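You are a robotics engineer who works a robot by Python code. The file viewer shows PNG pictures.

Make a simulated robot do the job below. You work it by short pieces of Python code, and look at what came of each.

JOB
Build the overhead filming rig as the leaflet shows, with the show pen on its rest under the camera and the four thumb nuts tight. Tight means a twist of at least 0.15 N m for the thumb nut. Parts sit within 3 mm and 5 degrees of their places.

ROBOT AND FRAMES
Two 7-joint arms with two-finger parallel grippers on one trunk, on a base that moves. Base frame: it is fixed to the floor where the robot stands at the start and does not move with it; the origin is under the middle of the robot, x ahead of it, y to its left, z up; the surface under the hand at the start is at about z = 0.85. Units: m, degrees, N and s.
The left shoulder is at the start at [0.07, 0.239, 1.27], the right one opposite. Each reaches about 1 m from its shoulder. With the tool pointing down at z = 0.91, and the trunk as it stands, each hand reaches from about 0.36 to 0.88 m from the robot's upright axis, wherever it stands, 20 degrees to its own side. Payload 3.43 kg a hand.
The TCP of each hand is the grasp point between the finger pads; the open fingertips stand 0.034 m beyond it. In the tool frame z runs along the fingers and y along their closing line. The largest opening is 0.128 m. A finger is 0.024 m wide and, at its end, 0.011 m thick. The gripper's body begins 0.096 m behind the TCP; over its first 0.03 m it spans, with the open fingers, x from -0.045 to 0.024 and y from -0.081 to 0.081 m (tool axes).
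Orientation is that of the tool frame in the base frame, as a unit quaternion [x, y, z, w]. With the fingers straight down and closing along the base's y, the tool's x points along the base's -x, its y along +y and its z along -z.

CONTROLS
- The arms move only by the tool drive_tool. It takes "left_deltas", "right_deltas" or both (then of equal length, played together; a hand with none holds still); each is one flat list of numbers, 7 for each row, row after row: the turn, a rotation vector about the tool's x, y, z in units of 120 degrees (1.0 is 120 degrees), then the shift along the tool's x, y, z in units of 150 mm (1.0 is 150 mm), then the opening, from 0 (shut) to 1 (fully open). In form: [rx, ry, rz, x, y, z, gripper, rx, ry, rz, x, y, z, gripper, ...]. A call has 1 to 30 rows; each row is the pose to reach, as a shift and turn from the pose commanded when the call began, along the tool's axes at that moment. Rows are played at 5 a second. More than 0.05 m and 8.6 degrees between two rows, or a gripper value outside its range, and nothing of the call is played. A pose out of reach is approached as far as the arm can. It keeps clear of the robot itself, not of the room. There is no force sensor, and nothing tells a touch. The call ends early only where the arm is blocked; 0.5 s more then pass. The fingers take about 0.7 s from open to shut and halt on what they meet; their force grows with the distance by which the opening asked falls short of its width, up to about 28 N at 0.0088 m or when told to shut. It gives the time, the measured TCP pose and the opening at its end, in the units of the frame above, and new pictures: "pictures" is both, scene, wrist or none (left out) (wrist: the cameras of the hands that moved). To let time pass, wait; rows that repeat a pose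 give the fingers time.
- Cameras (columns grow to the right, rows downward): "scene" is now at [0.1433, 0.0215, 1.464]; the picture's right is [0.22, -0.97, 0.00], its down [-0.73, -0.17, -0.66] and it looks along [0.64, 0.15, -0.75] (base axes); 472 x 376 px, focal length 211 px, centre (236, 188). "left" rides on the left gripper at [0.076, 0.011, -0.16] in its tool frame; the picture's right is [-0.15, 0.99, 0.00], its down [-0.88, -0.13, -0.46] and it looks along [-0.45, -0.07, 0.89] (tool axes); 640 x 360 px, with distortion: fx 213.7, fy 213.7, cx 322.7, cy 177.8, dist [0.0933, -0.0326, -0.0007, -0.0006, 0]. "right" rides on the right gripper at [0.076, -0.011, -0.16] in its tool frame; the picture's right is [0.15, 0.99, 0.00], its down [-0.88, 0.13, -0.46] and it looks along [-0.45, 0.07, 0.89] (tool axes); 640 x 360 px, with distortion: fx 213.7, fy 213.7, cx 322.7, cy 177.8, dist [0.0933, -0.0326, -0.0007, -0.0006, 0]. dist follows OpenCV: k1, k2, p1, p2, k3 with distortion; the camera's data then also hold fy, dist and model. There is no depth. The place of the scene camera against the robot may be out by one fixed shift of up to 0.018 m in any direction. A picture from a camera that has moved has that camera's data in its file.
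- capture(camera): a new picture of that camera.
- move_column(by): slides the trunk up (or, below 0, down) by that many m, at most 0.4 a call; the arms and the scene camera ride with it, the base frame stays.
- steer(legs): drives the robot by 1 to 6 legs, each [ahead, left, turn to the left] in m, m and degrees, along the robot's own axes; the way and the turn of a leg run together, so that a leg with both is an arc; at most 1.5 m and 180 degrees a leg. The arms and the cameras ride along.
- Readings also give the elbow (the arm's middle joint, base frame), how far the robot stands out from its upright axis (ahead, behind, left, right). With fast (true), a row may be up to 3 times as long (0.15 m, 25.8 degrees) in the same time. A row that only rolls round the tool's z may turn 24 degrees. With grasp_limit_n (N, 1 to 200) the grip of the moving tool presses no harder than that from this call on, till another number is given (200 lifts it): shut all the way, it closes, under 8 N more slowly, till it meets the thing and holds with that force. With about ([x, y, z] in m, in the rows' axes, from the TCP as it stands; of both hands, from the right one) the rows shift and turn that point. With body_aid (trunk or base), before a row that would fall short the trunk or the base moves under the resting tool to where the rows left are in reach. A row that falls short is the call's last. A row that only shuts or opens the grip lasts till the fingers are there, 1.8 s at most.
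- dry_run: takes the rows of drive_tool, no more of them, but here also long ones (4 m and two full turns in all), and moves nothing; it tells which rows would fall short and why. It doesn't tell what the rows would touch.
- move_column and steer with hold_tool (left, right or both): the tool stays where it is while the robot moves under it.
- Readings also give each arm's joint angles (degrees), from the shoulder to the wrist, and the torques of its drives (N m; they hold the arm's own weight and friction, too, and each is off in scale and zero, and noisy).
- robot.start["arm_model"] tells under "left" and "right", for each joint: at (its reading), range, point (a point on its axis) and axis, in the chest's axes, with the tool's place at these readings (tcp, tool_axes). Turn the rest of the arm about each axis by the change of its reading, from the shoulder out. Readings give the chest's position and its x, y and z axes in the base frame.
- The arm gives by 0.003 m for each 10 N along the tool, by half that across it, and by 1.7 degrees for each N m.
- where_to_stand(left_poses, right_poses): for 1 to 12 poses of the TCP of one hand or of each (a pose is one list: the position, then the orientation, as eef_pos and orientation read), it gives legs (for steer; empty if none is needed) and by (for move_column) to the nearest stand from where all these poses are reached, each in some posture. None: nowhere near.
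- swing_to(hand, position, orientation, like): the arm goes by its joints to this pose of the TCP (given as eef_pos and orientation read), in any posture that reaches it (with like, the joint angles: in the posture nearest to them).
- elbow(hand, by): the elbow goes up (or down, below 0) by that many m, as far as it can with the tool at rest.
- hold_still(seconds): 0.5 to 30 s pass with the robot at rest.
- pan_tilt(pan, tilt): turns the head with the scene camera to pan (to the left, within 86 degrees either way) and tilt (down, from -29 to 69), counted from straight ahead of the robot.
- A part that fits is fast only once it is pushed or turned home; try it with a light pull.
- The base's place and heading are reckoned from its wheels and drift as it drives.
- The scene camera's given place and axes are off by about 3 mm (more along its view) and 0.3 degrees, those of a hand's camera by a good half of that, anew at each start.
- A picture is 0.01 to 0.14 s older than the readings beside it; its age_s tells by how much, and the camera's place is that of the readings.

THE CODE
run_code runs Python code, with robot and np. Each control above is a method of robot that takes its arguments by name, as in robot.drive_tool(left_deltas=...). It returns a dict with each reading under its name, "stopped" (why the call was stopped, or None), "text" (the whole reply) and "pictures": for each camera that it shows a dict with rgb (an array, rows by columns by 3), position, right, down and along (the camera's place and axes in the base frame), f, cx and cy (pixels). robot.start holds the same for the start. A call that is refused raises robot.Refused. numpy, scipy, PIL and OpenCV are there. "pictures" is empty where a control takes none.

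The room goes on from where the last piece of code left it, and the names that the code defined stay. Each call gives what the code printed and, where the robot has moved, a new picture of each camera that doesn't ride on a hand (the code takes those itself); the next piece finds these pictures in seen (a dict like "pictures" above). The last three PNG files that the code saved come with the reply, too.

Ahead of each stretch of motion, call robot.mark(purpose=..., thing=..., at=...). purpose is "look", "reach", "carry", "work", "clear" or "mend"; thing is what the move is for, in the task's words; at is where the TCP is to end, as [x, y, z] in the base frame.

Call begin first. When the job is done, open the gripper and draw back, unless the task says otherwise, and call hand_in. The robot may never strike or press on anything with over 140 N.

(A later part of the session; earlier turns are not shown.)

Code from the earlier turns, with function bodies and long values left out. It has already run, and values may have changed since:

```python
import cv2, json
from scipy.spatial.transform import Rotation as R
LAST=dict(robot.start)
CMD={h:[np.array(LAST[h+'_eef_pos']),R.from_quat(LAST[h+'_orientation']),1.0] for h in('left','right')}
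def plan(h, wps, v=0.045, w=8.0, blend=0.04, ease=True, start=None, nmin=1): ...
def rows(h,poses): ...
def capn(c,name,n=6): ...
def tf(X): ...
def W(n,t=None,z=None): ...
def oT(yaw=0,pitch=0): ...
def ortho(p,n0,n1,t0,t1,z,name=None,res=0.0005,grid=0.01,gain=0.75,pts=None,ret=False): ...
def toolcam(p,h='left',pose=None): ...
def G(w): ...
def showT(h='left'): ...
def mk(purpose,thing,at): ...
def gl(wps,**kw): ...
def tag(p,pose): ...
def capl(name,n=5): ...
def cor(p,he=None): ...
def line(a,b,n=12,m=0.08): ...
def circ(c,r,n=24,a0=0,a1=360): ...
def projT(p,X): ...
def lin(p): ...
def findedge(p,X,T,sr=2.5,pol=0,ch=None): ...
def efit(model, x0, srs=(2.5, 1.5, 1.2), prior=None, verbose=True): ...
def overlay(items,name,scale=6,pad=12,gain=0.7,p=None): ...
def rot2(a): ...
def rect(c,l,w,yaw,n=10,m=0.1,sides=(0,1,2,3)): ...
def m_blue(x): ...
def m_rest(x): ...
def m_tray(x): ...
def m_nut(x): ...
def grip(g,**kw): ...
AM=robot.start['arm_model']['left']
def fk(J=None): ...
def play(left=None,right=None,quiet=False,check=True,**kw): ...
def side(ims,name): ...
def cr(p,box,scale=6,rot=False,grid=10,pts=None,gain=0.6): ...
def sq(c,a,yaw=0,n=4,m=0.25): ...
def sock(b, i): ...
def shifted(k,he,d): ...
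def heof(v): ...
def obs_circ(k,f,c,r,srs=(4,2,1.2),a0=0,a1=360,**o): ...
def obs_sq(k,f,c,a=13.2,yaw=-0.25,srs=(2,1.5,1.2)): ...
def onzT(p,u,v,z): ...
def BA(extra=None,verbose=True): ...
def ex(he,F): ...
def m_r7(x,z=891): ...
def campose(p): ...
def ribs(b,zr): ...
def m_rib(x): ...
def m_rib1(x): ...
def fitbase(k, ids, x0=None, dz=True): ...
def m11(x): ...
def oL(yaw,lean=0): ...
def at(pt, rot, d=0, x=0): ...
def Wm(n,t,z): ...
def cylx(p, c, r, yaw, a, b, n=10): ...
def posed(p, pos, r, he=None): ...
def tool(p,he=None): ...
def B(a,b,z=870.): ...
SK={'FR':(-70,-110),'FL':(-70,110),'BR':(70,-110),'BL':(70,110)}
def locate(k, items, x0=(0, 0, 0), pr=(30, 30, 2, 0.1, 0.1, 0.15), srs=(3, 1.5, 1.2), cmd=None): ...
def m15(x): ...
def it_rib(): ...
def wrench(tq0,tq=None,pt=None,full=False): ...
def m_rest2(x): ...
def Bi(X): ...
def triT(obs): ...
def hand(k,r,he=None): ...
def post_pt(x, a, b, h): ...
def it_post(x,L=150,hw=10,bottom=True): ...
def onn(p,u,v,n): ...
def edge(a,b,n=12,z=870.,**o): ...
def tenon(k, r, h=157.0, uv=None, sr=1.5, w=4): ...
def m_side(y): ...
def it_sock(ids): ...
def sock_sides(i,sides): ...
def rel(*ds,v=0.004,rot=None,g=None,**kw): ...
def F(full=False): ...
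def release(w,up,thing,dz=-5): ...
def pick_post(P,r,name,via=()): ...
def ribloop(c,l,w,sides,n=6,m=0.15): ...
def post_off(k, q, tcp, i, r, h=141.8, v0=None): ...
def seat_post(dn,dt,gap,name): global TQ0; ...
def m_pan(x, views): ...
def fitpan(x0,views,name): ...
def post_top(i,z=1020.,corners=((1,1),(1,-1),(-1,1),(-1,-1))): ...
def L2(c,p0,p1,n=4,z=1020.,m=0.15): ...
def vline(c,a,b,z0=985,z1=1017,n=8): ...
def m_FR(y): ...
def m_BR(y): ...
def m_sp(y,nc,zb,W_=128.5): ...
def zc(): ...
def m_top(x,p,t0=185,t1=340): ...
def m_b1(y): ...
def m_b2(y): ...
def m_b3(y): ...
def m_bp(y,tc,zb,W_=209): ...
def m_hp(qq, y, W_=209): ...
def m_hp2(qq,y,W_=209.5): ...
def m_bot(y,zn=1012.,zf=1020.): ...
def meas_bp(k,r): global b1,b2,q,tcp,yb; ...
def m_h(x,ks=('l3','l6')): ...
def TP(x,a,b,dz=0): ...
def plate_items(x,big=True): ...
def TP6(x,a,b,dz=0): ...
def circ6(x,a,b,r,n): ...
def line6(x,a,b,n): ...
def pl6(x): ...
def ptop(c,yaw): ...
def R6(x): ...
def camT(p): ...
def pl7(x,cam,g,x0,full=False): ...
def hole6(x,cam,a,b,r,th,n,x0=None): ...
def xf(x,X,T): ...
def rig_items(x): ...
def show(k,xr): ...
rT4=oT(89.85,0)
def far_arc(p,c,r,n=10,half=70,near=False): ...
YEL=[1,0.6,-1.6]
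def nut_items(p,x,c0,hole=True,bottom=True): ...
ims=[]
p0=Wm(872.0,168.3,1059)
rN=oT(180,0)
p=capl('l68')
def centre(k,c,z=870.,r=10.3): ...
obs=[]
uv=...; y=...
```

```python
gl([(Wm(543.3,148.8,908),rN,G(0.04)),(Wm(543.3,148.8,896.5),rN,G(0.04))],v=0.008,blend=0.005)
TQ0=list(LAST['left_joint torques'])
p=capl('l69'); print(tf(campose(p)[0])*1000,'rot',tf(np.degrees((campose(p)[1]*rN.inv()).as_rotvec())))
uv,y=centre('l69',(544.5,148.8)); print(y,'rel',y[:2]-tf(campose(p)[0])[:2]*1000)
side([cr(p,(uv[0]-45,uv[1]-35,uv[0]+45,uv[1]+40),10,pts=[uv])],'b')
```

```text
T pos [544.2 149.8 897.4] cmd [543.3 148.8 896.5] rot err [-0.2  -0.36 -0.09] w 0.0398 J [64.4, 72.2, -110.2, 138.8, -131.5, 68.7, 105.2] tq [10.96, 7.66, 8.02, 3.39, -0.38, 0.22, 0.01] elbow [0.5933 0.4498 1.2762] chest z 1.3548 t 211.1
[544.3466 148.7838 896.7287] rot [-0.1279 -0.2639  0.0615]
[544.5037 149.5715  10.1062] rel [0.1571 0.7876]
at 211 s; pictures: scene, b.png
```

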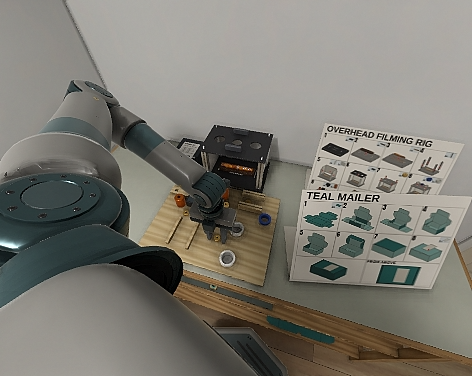

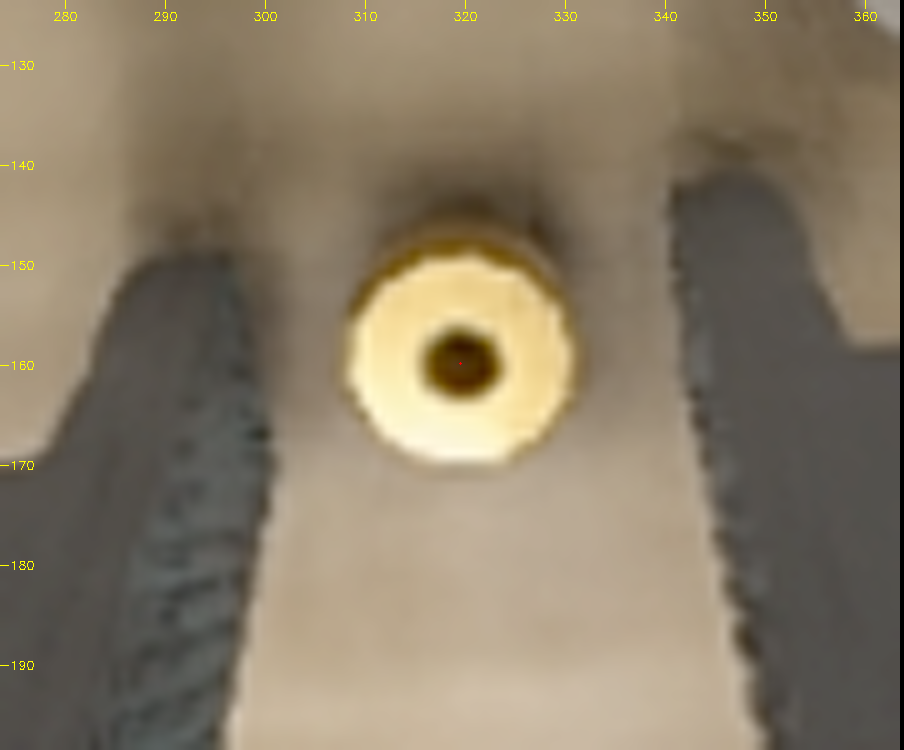

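```python
play(left=[(Wm(543.3,149.2,895.3),rN,G(0.04))],quiet=True)
grip(0)
p=capl('l70'); print(tf(campose(p)[0])*1000)
h=hand('l70',rN); y0=efit(lambda y:nut_items(h,[y[0],y[1],-25.6,y[2],3.3,8.3],(0,0),bottom=False),[0,0,10.1],srs=(3,1.5,1.2))
rP=oT(290,0)
mk('carry','thumb nut',Wm(801,58,1072))
wps=[(Wm(550,148,918),rN,0),(Wm(620,130,985),oT(205,0),0),(Wm(735,85,1098),oT(270,0),0),(Wm(778,58,1090),rP,0)]
seq=plan('left',wps,v=0.03,blend=0.04)
d=robot.dry_run(left_deltas=rows('left',seq[:30])); print(len(seq),d['text'])
side([cr(p,(275,125,365,200),10)],'b')
```

```text
T pos [543.7 148.8 895.8] cmd [543.3 149.2 895.3] rot err [-0.21 -0.25 -0.09] w 0.0209 J [64.3, 72.3, -110.2, 138.5, -131.5, 68.4, 105.0] tq [11.27, 8.31, 8.17, 3.69, -0.29, 0.22, -0.03] elbow [0.5933 0.4533 1.2736] chest z 1.3548 t 212.2
[543.0712 149.4189 894.3936]
fit [-0.59  0.5  10.15] sd [0.04 0.04 0.03] med res 0.09 n=38
17 left hand would fall short: row 15, 16, 17 (row 15: joint 7 at its end (1 is at the shoulder); short by 0.015 m and 7.0 degrees; another posture of the arm reaches the last pose; with body_aid the robot looks for a place from which the rows are in reach)
at 212 s; pictures: scene, b.png
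```

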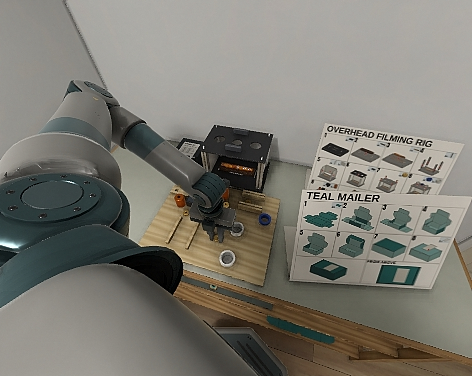

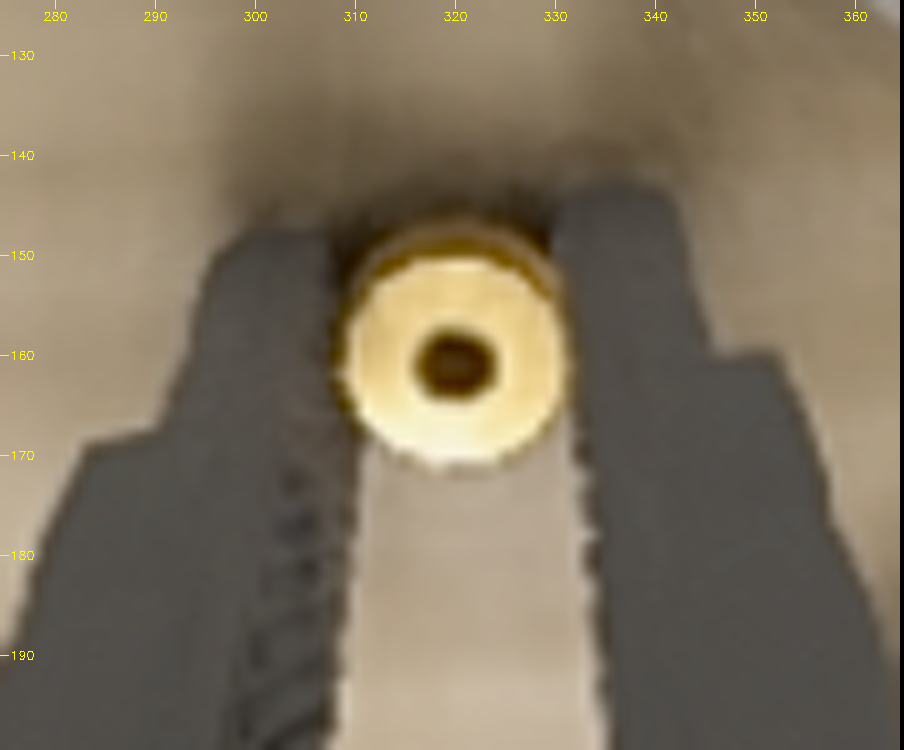

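```python
rP=oT(268,0)
wps=[(Wm(550,148,918),rN,0),(Wm(620,128,990),oT(205,0),0),(Wm(730,80,1106),oT(255,0),0),(Wm(801,50,1098),rP,0)]
gl(wps,v=0.03,blend=0.04)
p=capl('l71'); print(tf(campose(p)[0])*1000,'rot',tf(np.degrees((campose(p)[1]*rP.inv()).as_rotvec())))
side([cr(p,(0,0,640,360),2,grid=50)],'a')
side([cr(p,(275,110,365,200),10)],'b')
```

```text
T pos [ 801.1   48.6 1100.1] cmd [ 801.   50. 1098.] rot err [-0.15 -0.17 -0.15] w 0.0209 J [88.3, 59.8, -91.1, 103.2, -91.7, 87.5, 160.5] tq [22.48, 0.66, 12.04, -1.53, -0.41, 0.34, 0.05] elbow [0.6657 0.3639 1.3529] chest z 1.3599 t 216.0
[ 801.5223   49.3926 1099.1051] rot [-0.0523 -0.2642 -0.0213]
at 216 s; pictures: scene, a.png, b.png
```

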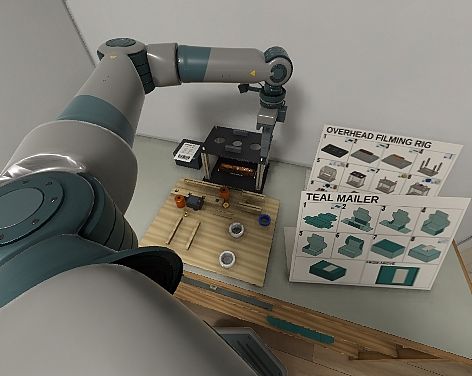

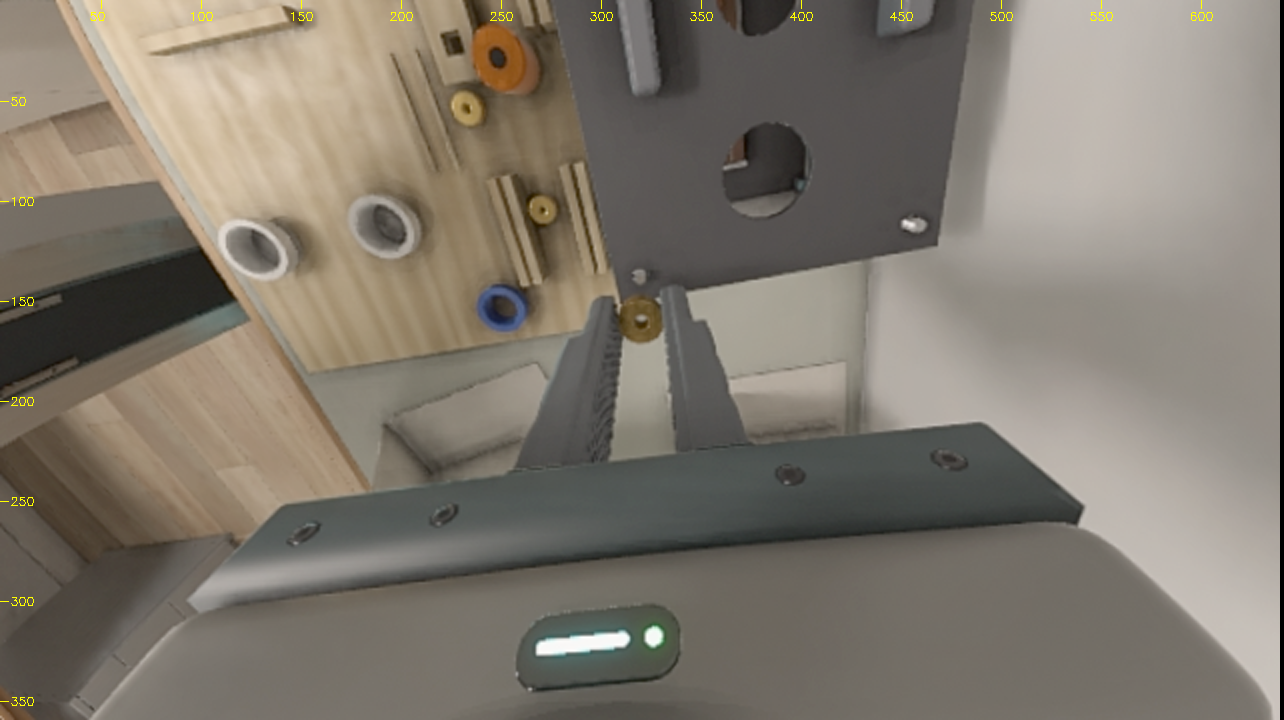

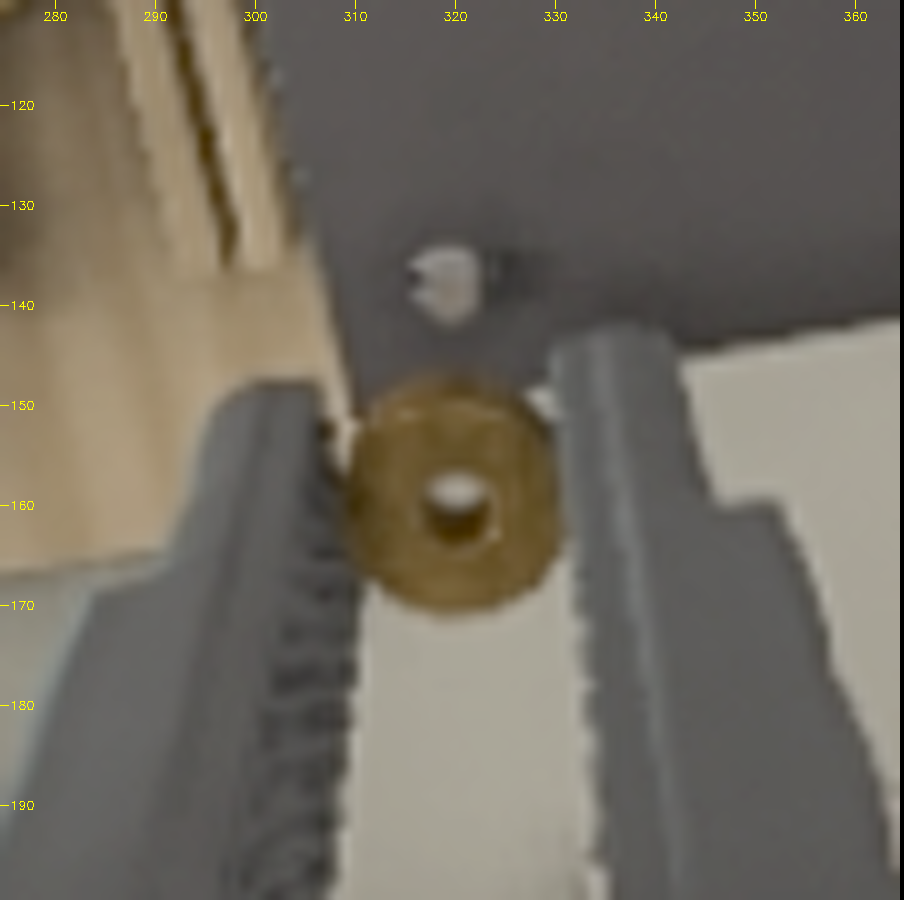

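```python
def vis(p,X,T,box=None,mask=None):
    uv=projT(p,X); k=(uv[:,0]>4)&(uv[:,0]<636)&(uv[:,1]>3)&(uv[:,1]<356)
    if mask is not None:
        ui=np.clip(uv.round().astype(int),0,[639,359]); k&=~mask[ui[:,1],ui[:,0]]
    return k
# mask of gripper + held nut in the hand picture
GM=np.zeros((360,640),np.uint8)
cv2.fillPoly(GM,[np.array([(0,360),(0,300),(135,248),(252,229),(278,163),(293,143),(315,143),(328,138),(346,138),(358,157),(380,217),(495,206),(545,250),(640,340),(640,360)])],1); GM=GM>0
def plate_fit(hh,x0,mask=GM,pr=(9,9,3,2,.3,.3),holes=True,srs=(3,1.5,1.2),verbose=True):
    cam=camT(hh); x0=np.array(x0,float)
    cb=R6(x0).inv().apply(cam-x0[:3])
    def items(x):
        it=[]
        for a,b,out in(((85,-122),(85,122),cb[0]>85),((82,125),(-82,125),cb[1]>125),((-85,122),(-85,-122),cb[0]<-85),((-82,-125),(82,-125),cb[1]<-125)):
            dz=-5 if out else 0
            it.append((*line(TP6(x,*a,dz),TP6(x,*b,dz),40,0.0),dict(pol=1)))
        if holes:
            for b,r in((0,18.4),(72,21.3),(-72,21.3)): it.append((*hole6(x,cam,0,b,r,5,20,x0),dict()))
        return it
    ks=[vis(hh,X,T,mask=mask) for X,T,o in items(x0)]
    m=lambda x:[(hh,X[k],T[k],o) for (X,T,o),k in zip(items(x),ks) if k.sum()>1]
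    x=efit(m,x0,srs=srs,prior=pr,verbose=verbose)
    return x,np.concatenate([projT(hh,i[1]) for i in m(x)])
h=hand('l71',rP)
xp,pts=plate_fit(h,[872.4-801.5,168-49.4,1026-1099.5,-0.5,0.05,0.26])
print('FR hole',TP6(xp,-70,-110),'BR hole',TP6(xp,70,-110))
zt=TP6(xp,-70,-110)[2]
print('stud tip FR',onzT(h,319.6,139,zt+10.5),'stud BR tip',onzT(h,459.5,112,TP6(xp,70,-110)[2]+10.5))
yn=efit(lambda y:[(h,*circ((y[0],y[1],-25.6),y[2],24,200,340),dict(pol=1))],[0,0,10.9],srs=(2,1.2),prior=[1,1,.3])
print('nut in l70 (tool)',onzT(hand('l70',rP),320,161,-25.6),'now',onzT(h,320,160.6,-25.6))
stp=np.concatenate([circ(TP6(xp,a,-110,dz),2.5,12)[0] for a in(-70,70) for dz in(0,10.5)])
side([cr(p,(270,0,500,175),6,pts=pts)],'a')
side([cr(p,(305,125,335,175),18,grid=5,pts=projT(h,stp)),cr(p,(440,95,475,130),18,grid=5,pts=projT(h,stp))],'b')
```

```text
fit [ 69.52 118.73 -70.3    0.04   0.59   0.17] sd [0.32 0.24 0.69 0.12 0.33 0.29] med res 0.21 n=76
FR hole [ -0.3996   8.6787 -71.2243] BR hole [139.5998   8.7883 -71.6353]
stud tip FR [  0.5652   9.5376 -60.7243] stud BR tip [138.7411   9.7212 -61.1353]
fit [-0.55 -0.89 10.51] sd [0.05 0.16 0.14] med res 0.07 n=25
nut in l70 (tool) [ -0.5906  -0.699  -25.6   ] now [ -0.5148  -0.3045 -25.6   ]
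at 216 s; pictures: a.png, b.png
```

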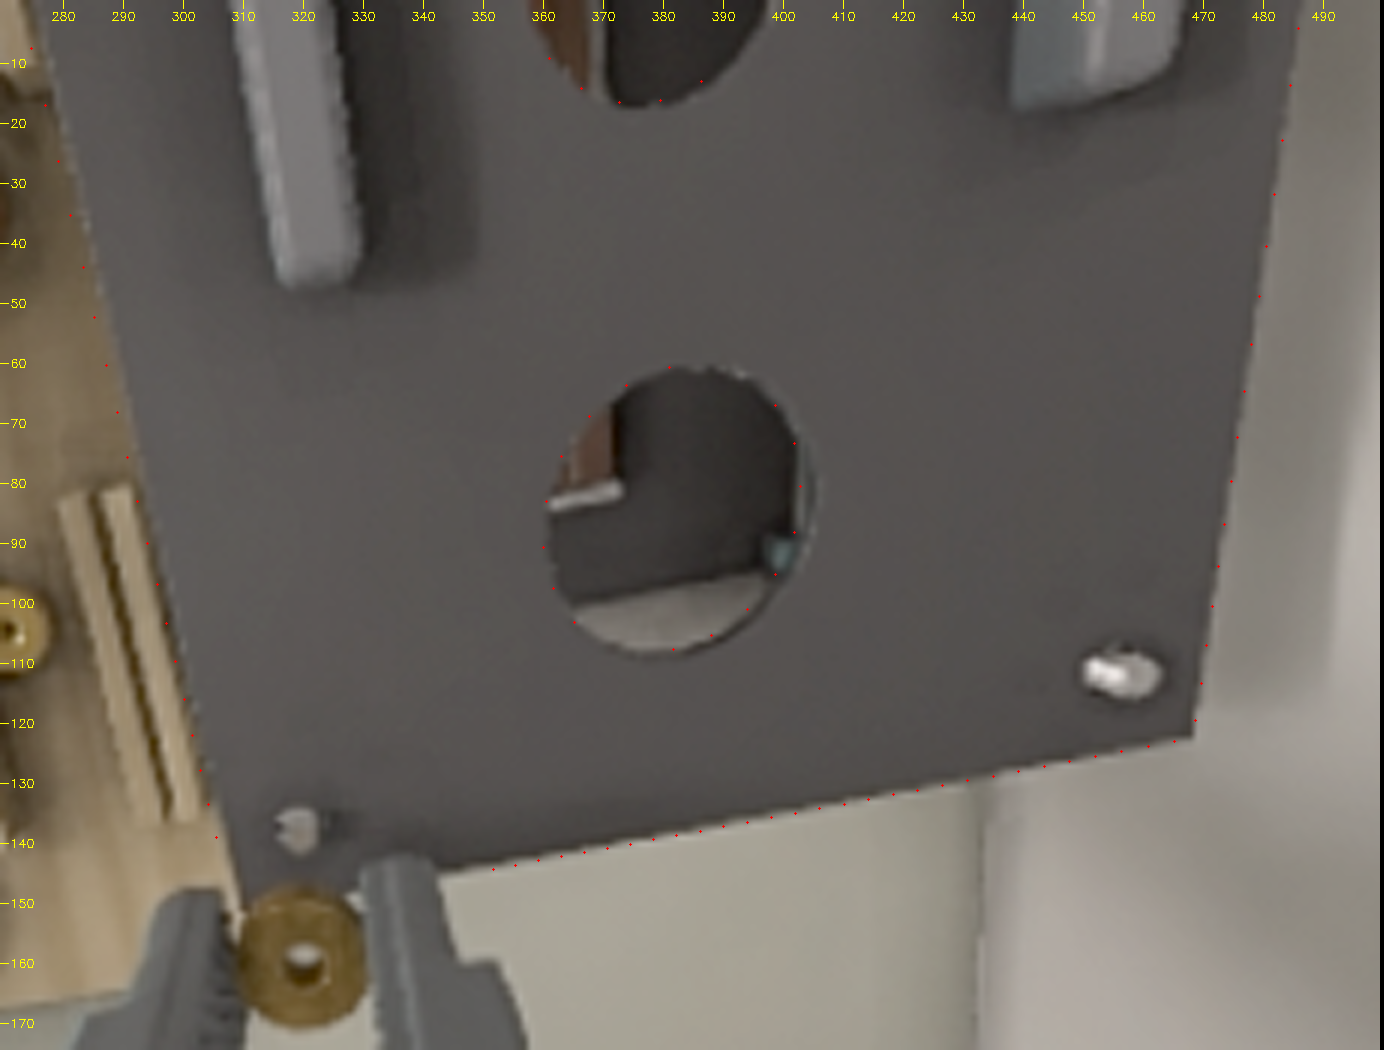

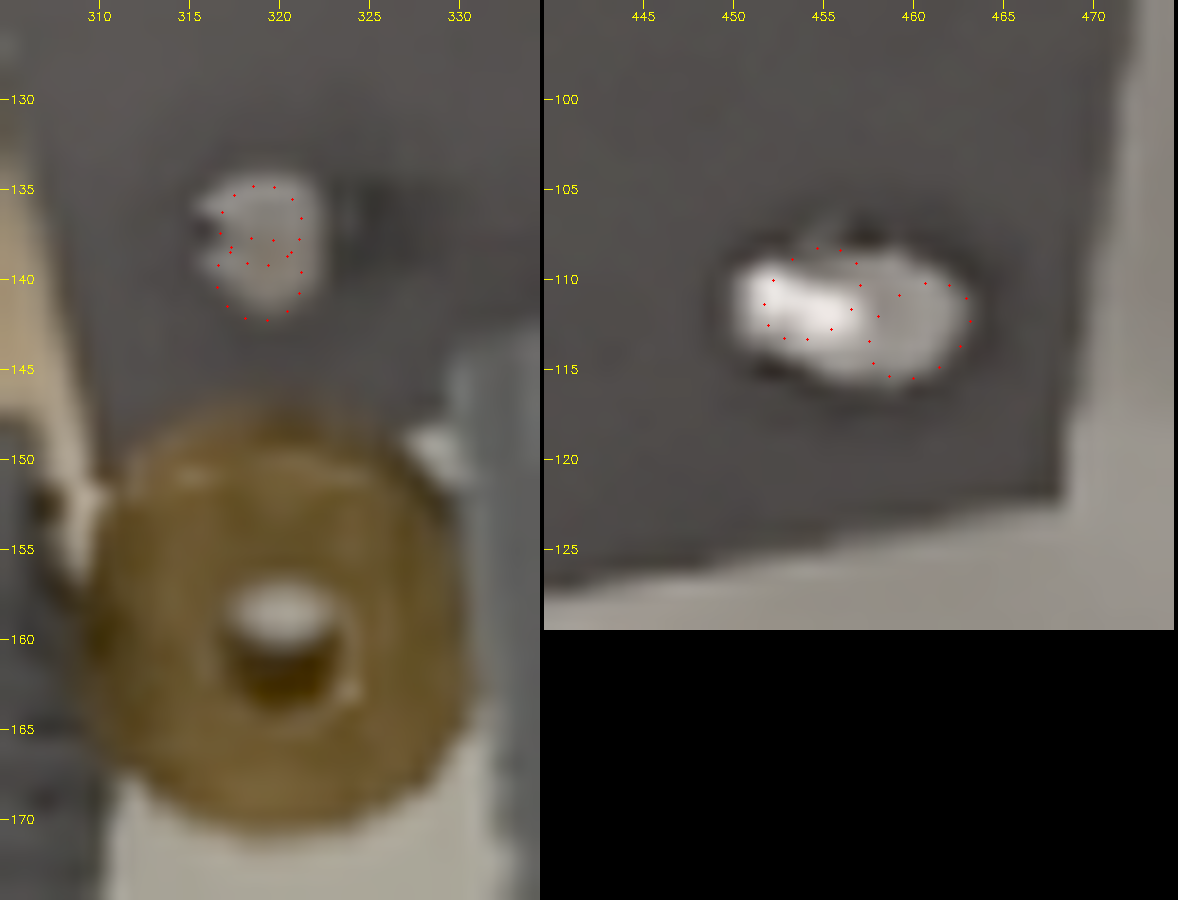

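```python
def plate_fit(hh,x0,mask=GM,pr=(9,9,3,2,.3,.3),holes=True,srs=(3,1.5,1.2),verbose=True,sides=(0,1,2,3)):
    cam=camT(hh); x0=np.array(x0,float)
    cb=R6(x0).inv().apply(cam-x0[:3])
    def items(x):
        it=[]
        for i,(a,b,out) in enumerate((((85,-122),(85,122),cb[0]>85),((82,125),(-82,125),cb[1]>125),((-85,122),(-85,-122),cb[0]<-85),((-82,-125),(82,-125),cb[1]<-125))):
            dz=-5 if out else 0
            if i in sides: it.append((*line(TP6(x,*a,dz),TP6(x,*b,dz),40,0.0),dict(ch=[1,0.5,-1.1]) if i==2 else dict(pol=1)))
        if holes:
            for b,r in((0,18.4),(72,21.3),(-72,21.3)): it.append((*hole6(x,cam,0,b,r,5,20,x0),dict()))
        return it
    ks=[vis(hh,X,T,mask=mask) for X,T,o in items(x0)]
    m=lambda x:[(hh,X[k],T[k],o) for (X,T,o),k in zip(items(x),ks) if k.sum()>1]
    x=efit(m,x0,srs=srs,prior=pr,verbose=verbose)
    return x,np.concatenate([projT(hh,i[1]) for i in m(x)])
xp,pts=plate_fit(h,[70.9,118.6,-73,-0.4,0.05,0.26])
print('FR hole',TP6(xp,-70,-110),'BR hole',TP6(xp,70,-110))
def stud_items(hh,x,c0):
    # outline of a stud: x = n,t,z(tip),r ; far half of the tip + two flanks
    n,t,z,r=x; d=np.array(c0[:2])-camT(hh)[:2]; a=np.degrees(np.arctan2(d[1],d[0])); e=np.array([-d[1],d[0],0])/np.linalg.norm(d)
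    it=[(hh,*circ((n,t,z),r,12,a-90,a+105),dict(pol=-1))]
    return it
for nm,a in(('FR',-70),('BR',70)):
    c=TP6(xp,a,-110,10.5)
    y=efit(lambda y:stud_items(h,[y[0],y[1],c[2],y[2]],c),[c[0],c[1],3],srs=(2,1.2,1),prior=[3,3,.3]); print(nm,'stud - hole',y[:2]-c[:2])
    pts=np.r_[pts,projT(h,stud_items(h,[y[0],y[1],c[2],y[2]],c)[0][1])]
side([cr(p,(270,0,500,175),6,pts=pts)],'a')
side([cr(p,(305,125,335,175),18,grid=5,pts=pts),cr(p,(440,95,475,130),18,grid=5,pts=pts)],'b')
```

```text
fit [ 71.15 118.25 -73.65  -0.2   -0.03  -0.08] sd [0.07 0.05 0.2  0.04 0.11 0.11] med res 0.10 n=75
FR hole [  0.7668   8.4962 -73.696 ] BR hole [140.7658   8.0078 -73.494 ]
fit [0.19 9.38 3.07] sd [0.03 0.06 0.04] med res 0.04 n=15
FR stud - hole [-0.5568  0.876 ]
fit [139.71   8.66   2.68] sd [0.07 0.05 0.05] med res 0.06 n=15
BR stud - hole [-1.0429  0.6427]
at 216 s; pictures: a.png, b.png
```

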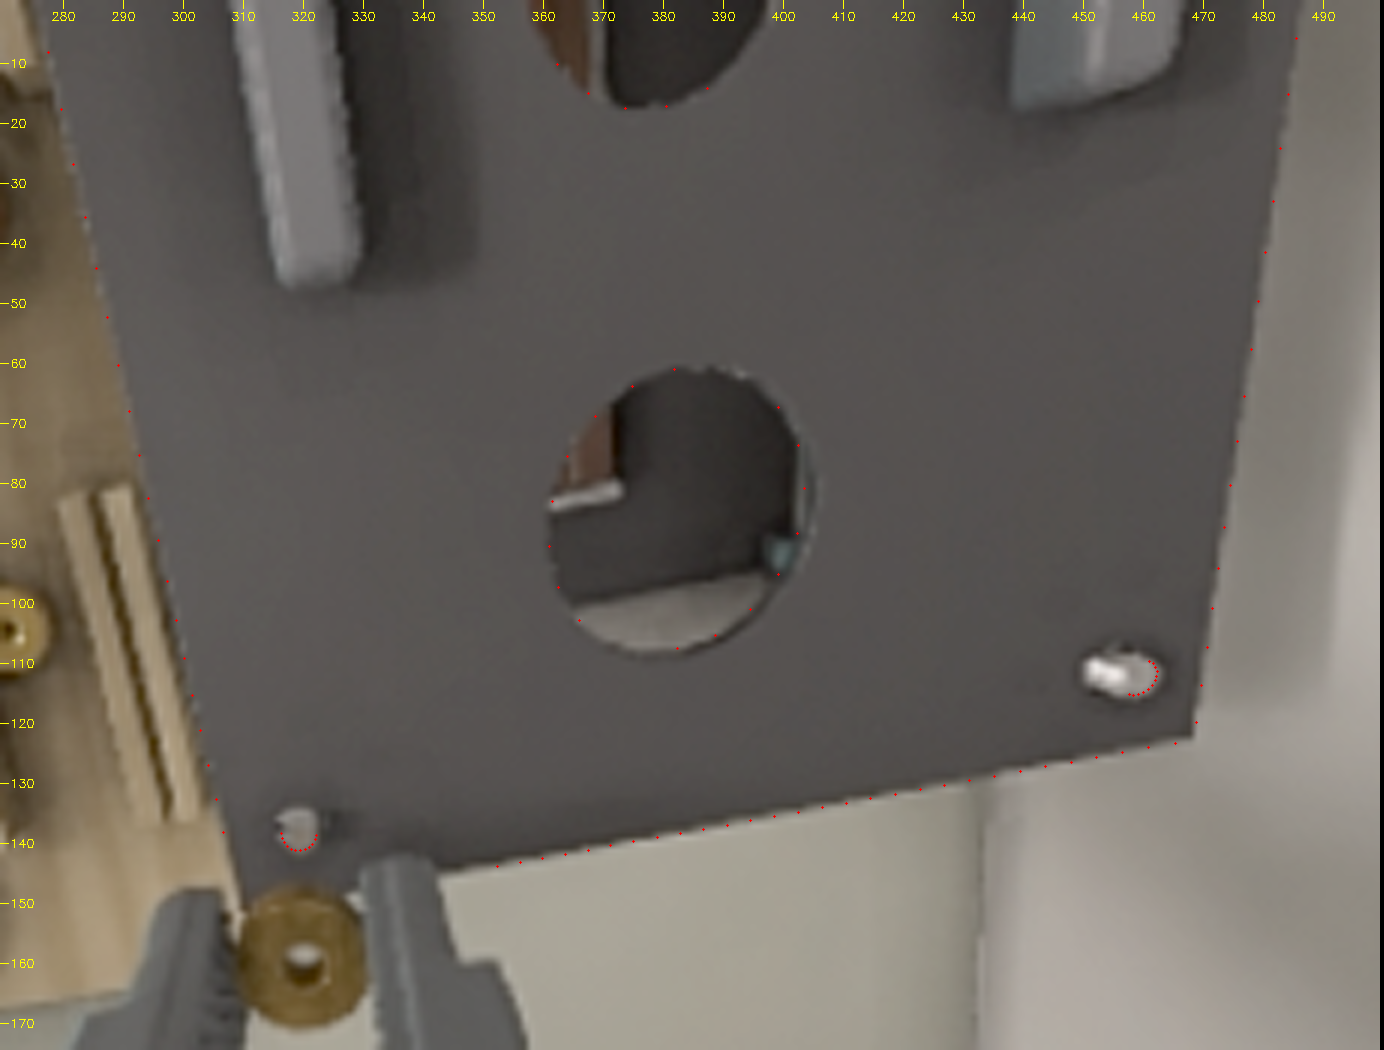

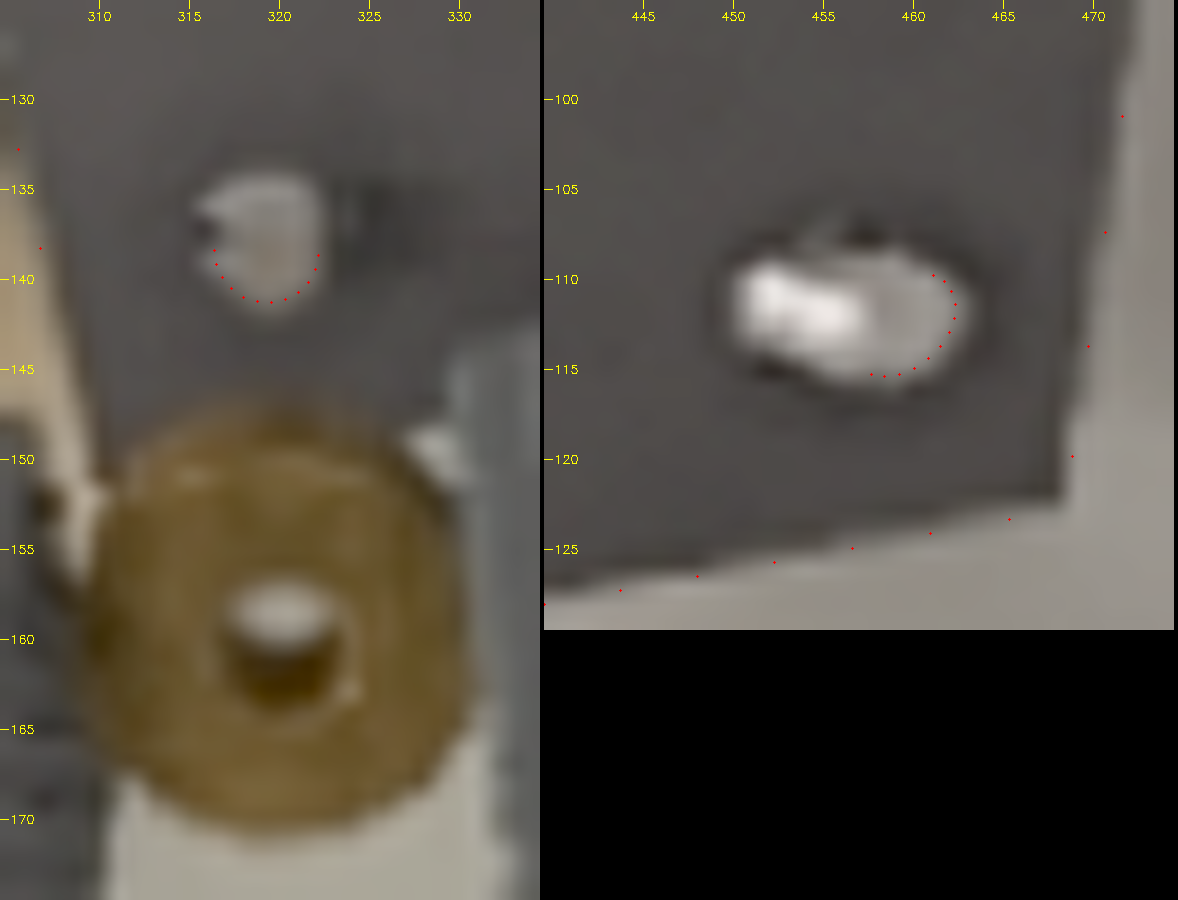

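```python
SOFF={'FR':np.array([-0.6,0.85]),'BR':np.array([-1.0,0.65])}
gl([(Wm(801.7,59.6,1084),rP,0),(Wm(801.7,59.6,1072.5),rP,0)],v=0.008,blend=0.005)
TQ0=list(LAST['left_joint torques'])
def look_stud(k,nm,rot,nutxy=None,show=True,sides=(0,1,2,3)):
    p=capl(k); tcp=tf(campose(p)[0])*1000; re=tf(np.degrees((campose(p)[1]*rot.inv()).as_rotvec())); print('TCP',tcp.round(2),'rot',re.round(2))
    h=hand(k,rot)
    xp,pts=plate_fit(h,[PL[0]-tcp[0],PL[1]-tcp[1],PL[2]-tcp[2],PL[3]-re[2],-re[0],-re[1]],pr=(9,9,3,2,.2,.2),sides=sides)
    a,b=SK[nm]; c=TP6(xp,a+SOFF[nm][0],b+SOFF[nm][1],10.5); print('stud tip in hand',c.round(2))
    if show:
        uv=projT(h,c); side([cr(p,(uv[0]-22,uv[1]-20,uv[0]+22,uv[1]+24),16,grid=5,pts=projT(h,circ(c,3,12)[0])),cr(p,(200,0,520,220),3,grid=50,pts=pts)],'a')
    return c,xp,h
PL=[872.5,167.7,1026,-0.25]
c,xp,h=look_stud('l72','FR',rP)
print('nut',onzT(h,320,160.7,-25.6))
```

```text
T pos [ 801.3   58.6 1075.3] cmd [ 801.7   59.6 1072.5] rot err [ 0.01 -0.16 -0.15] w 0.0209 J [85.9, 60.6, -91.7, 103.0, -93.4, 85.1, 159.5] tq [21.32, 1.42, 12.23, -1.17, -0.37, 0.15, 0.08] elbow [0.6608 0.3676 1.3435] chest z 1.3599 t 217.7
TCP [ 802.3    58.45 1072.83] rot [-0.06 -0.19 -0.11]
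fit [ 69.51 108.81 -47.93  -0.12   0.26   0.15] sd [0.08 0.07 0.22 0.05 0.12 0.1 ] med res 0.12 n=84
stud tip in hand [ -1.29  -0.24 -37.74]
nut [ -0.5337  -0.4031 -25.6   ]
at 218 s; pictures: scene, a.png
```

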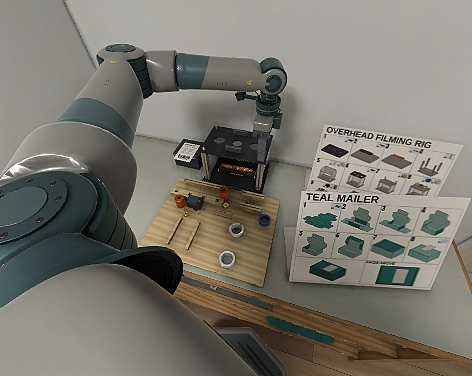

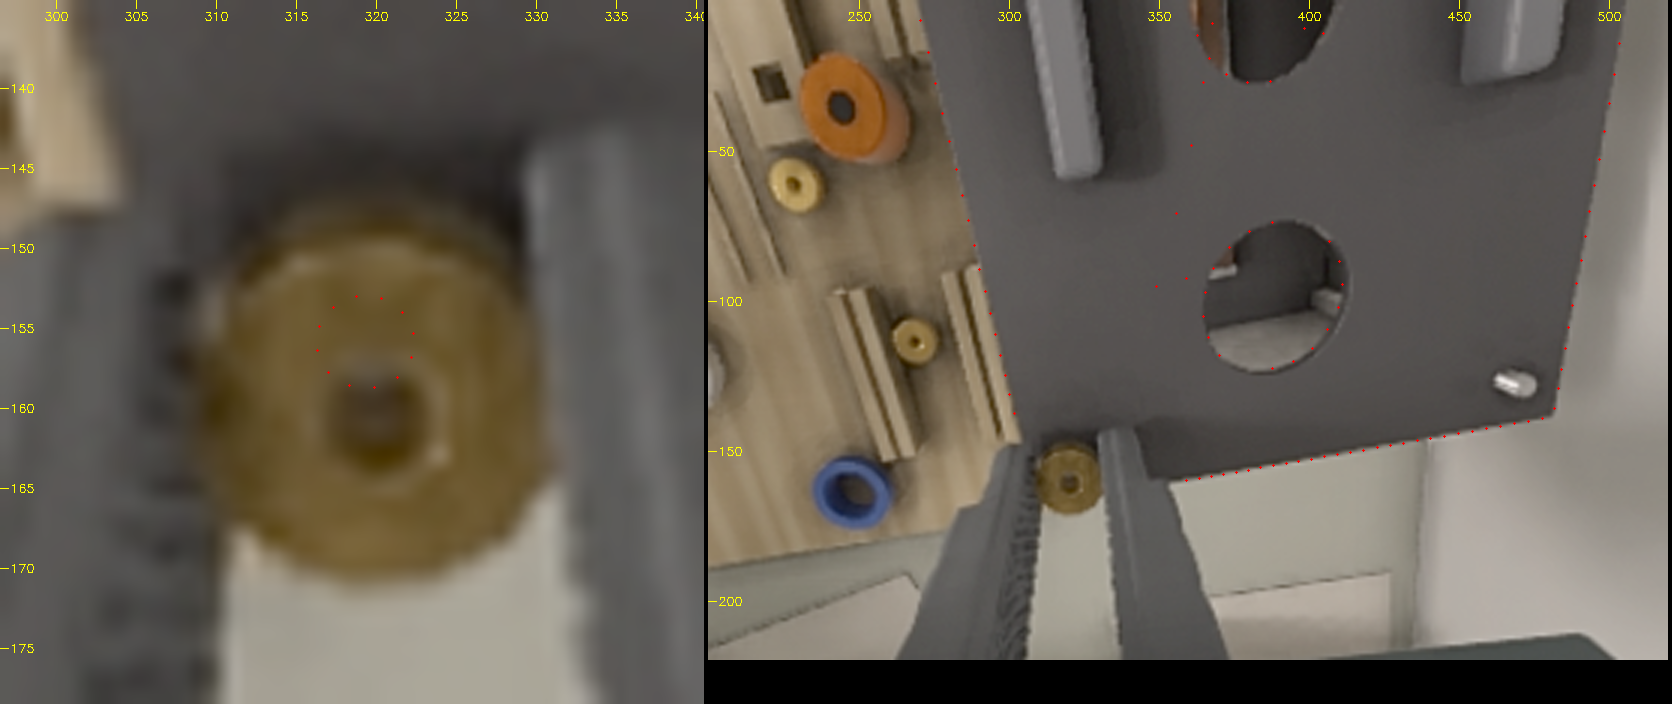

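```python
gl([(Wm(801.0,59.8,1071),rP,0),(Wm(801.0,59.8,1066.5),rP,0)],v=0.002,blend=0.001)
F(); c,xp,h=look_stud('l73','FR',rP)
```

```text
T pos [ 801.7   58.4 1067.3] cmd [ 801.    59.8 1066.5] rot err [-0.23 -0.26 -0.15] w 0.0209 J [85.3, 60.8, -91.8, 103.4, -94.0, 84.4, 159.8] tq [20.07, 3.21, 11.56, 0.13, 0.1, 1.0, 0.03] elbow [0.6604 0.3701 1.3392] chest z 1.3593 t 219.6
force [-3.5  3.   0.9]
TCP [ 800.59   58.99 1068.59] rot [-0.13 -0.35 -0.2 ]
fit [ 70.49 108.98 -42.14  -0.14   0.1    0.24] sd [0.07 0.06 0.09 0.04 0.05 0.09] med res 0.11 n=86
stud tip in hand [ -0.34  -0.01 -31.54]
at 220 s; pictures: scene, a.png
```

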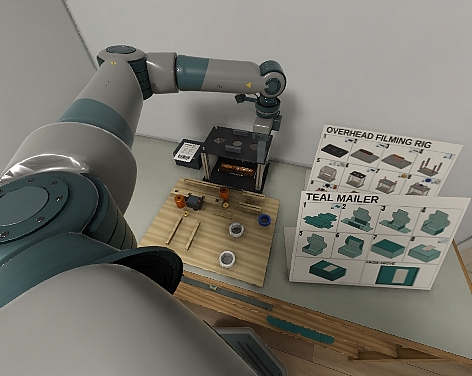

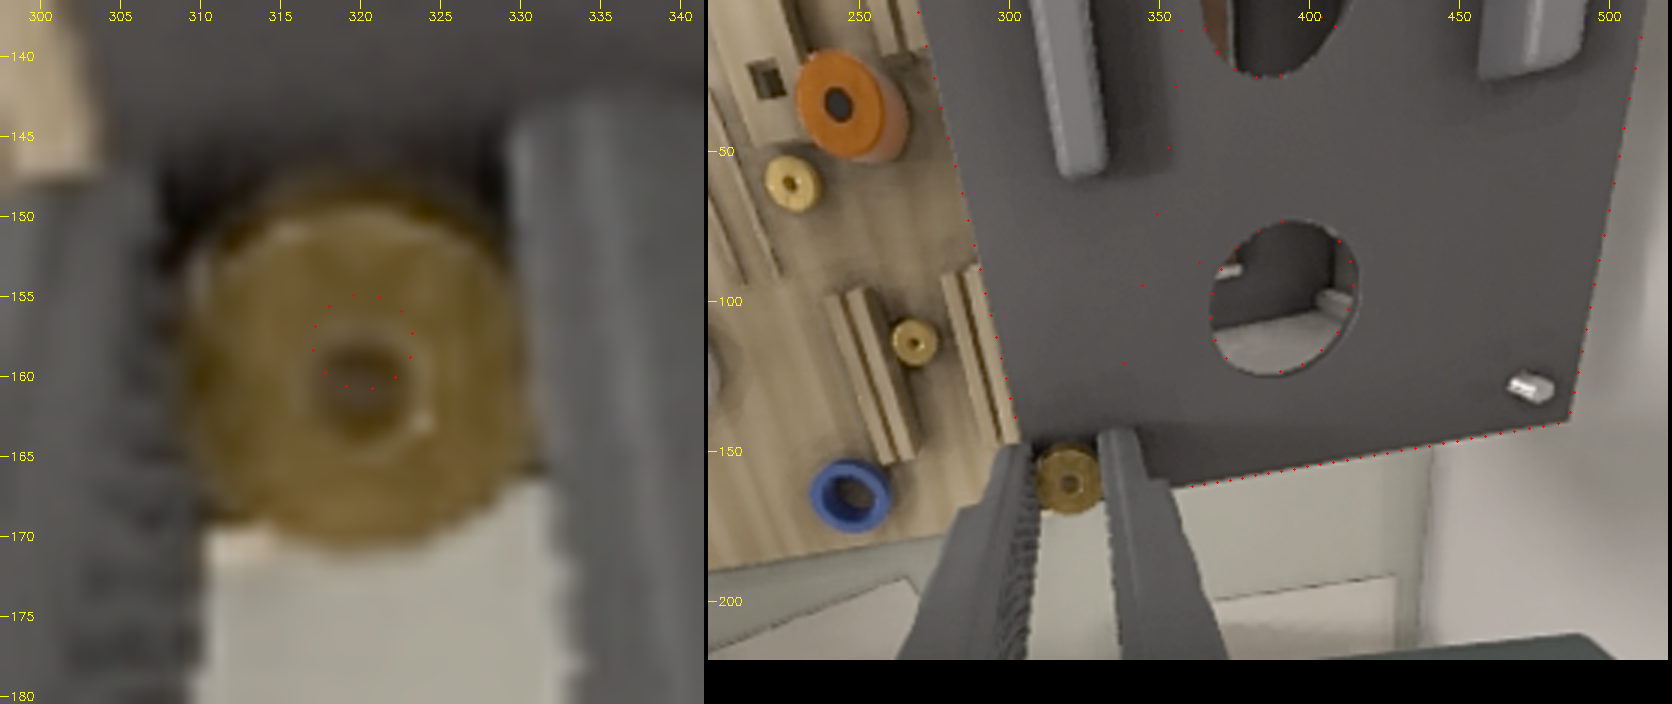

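```python
gl([(Wm(801.6,59.2,1063),rP,0)],v=0.002,blend=0.001)
F(); c,xp,h=look_stud('l74','FR',rP)
```

```text
T pos [ 801.2   58.7 1067.7] cmd [ 801.6   59.2 1063. ] rot err [-0.07 -0.25 -0.15] w 0.0209 J [85.2, 60.7, -91.8, 103.2, -94.0, 84.4, 159.7] tq [18.29, 2.14, 10.66, -0.91, 0.09, 0.82, -0.05] elbow [0.6596 0.3689 1.3385] chest z 1.3594 t 220.5
force [-2.6  2.  -3. ]
TCP [ 801.65   60.53 1066.76] rot [-0.18 -0.33 -0.01]
fit [ 70.41 109.2  -41.54  -0.21  -0.03   0.3 ] sd [0.07 0.05 0.09 0.05 0.05 0.09] med res 0.13 n=86
stud tip in hand [ -0.54   0.32 -30.61]
at 221 s; pictures: scene, a.png
```

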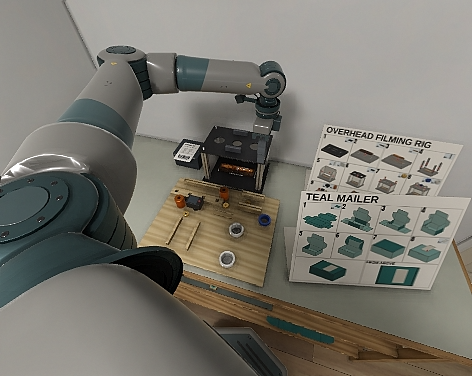

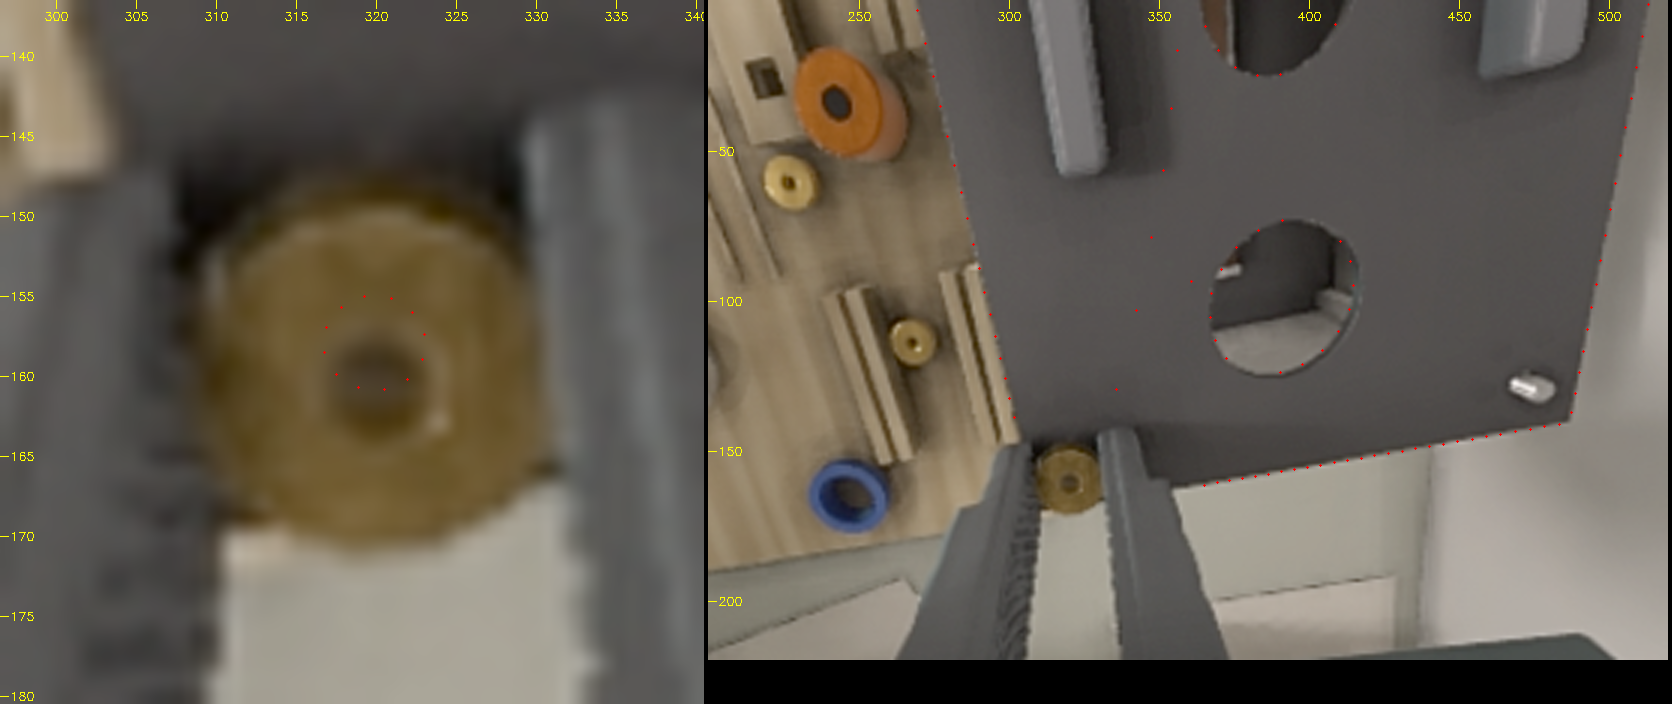

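```python
YAW=268.
def roll(dy,dz=0,step=20,g=None,pos=None,**kw):
    global YAW
    n=int(np.ceil(abs(dy)/step)); p0,r0,g0=CMD['left']; p1=p0+Wm(0,0,dz) if pos is None else pos
    s=np.linspace(0,1,n+1)[1:]
    seq=[(p0+(p1-p0)*u,R.from_rotvec([0,0,np.radians(dy*u)])*r0,g0 if g is None else g) for u in s]
    r=play(left=seq,quiet=True,**kw); YAW+=dy; showT(); return r
def tq7(n=6):
    v=np.array([robot.capture(camera='left')['left_joint torques'] for _ in range(n)]); return v.mean(0).round(3),v[:,6].std().round(3)
print(tq7())
mk('work','thumb nut',CMD['left'][0])
roll(-160)
print(tq7()); F(True)
c,xp,h=look_stud('l75','FR',CMD['left'][1])
```

```text
Traceback (most recent call last):
  File "code128", line 10, in <module>
    print(tq7())
          ~~~^^
  File "code128", line 9, in tq7
    v=np.array([robot.capture(camera='left')['left_joint torques'] for _ in range(n)]); return v.mean(0).round(3),v[:,6].std().round(3)
                ~~~~~~~~~~~~~~~~~~~~~~~~~~~~^^^^^^^^^^^^^^^^^^^^^^
KeyError: 'left_joint torques'
at 221 s; pictures: none, as the robot has not moved
```

```python
print([k for k in robot.capture(camera='left').keys()])
mk('work','thumb nut',CMD['left'][0])
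roll(-160)
F(True)
c,xp,h=look_stud('l75','FR',CMD['left'][1])
```

```text
['stopped', 'text', 'taken', 'pictures']
T pos [ 801.3   58.6 1067.2] cmd [ 801.6   59.2 1063. ] rot err [-0.22 -0.13  0.22] w 0.0209 J [87.1, 60.6, -94.3, 103.1, -93.2, 83.2, -0.2] tq [18.17, 1.83, 10.46, -0.74, -0.17, 0.45, -0.03] elbow [0.6604 0.3694 1.3418] chest z 1.3594 t 222.7
force [-1.8  1.5 -4.4 -0.1 -0.1 -0.1]
TCP [ 803.07   59.09 1068.06] rot [-0.24 -0.14  0.19]
fit [ 72.31 109.09 -40.32  -0.73   0.3    0.24] sd [0.16 0.09 0.3  0.04 0.07 0.11] med res 0.10 n=86
stud tip in hand [  0.37   0.79 -30.1 ]
at 223 s; pictures: scene, a.png
```

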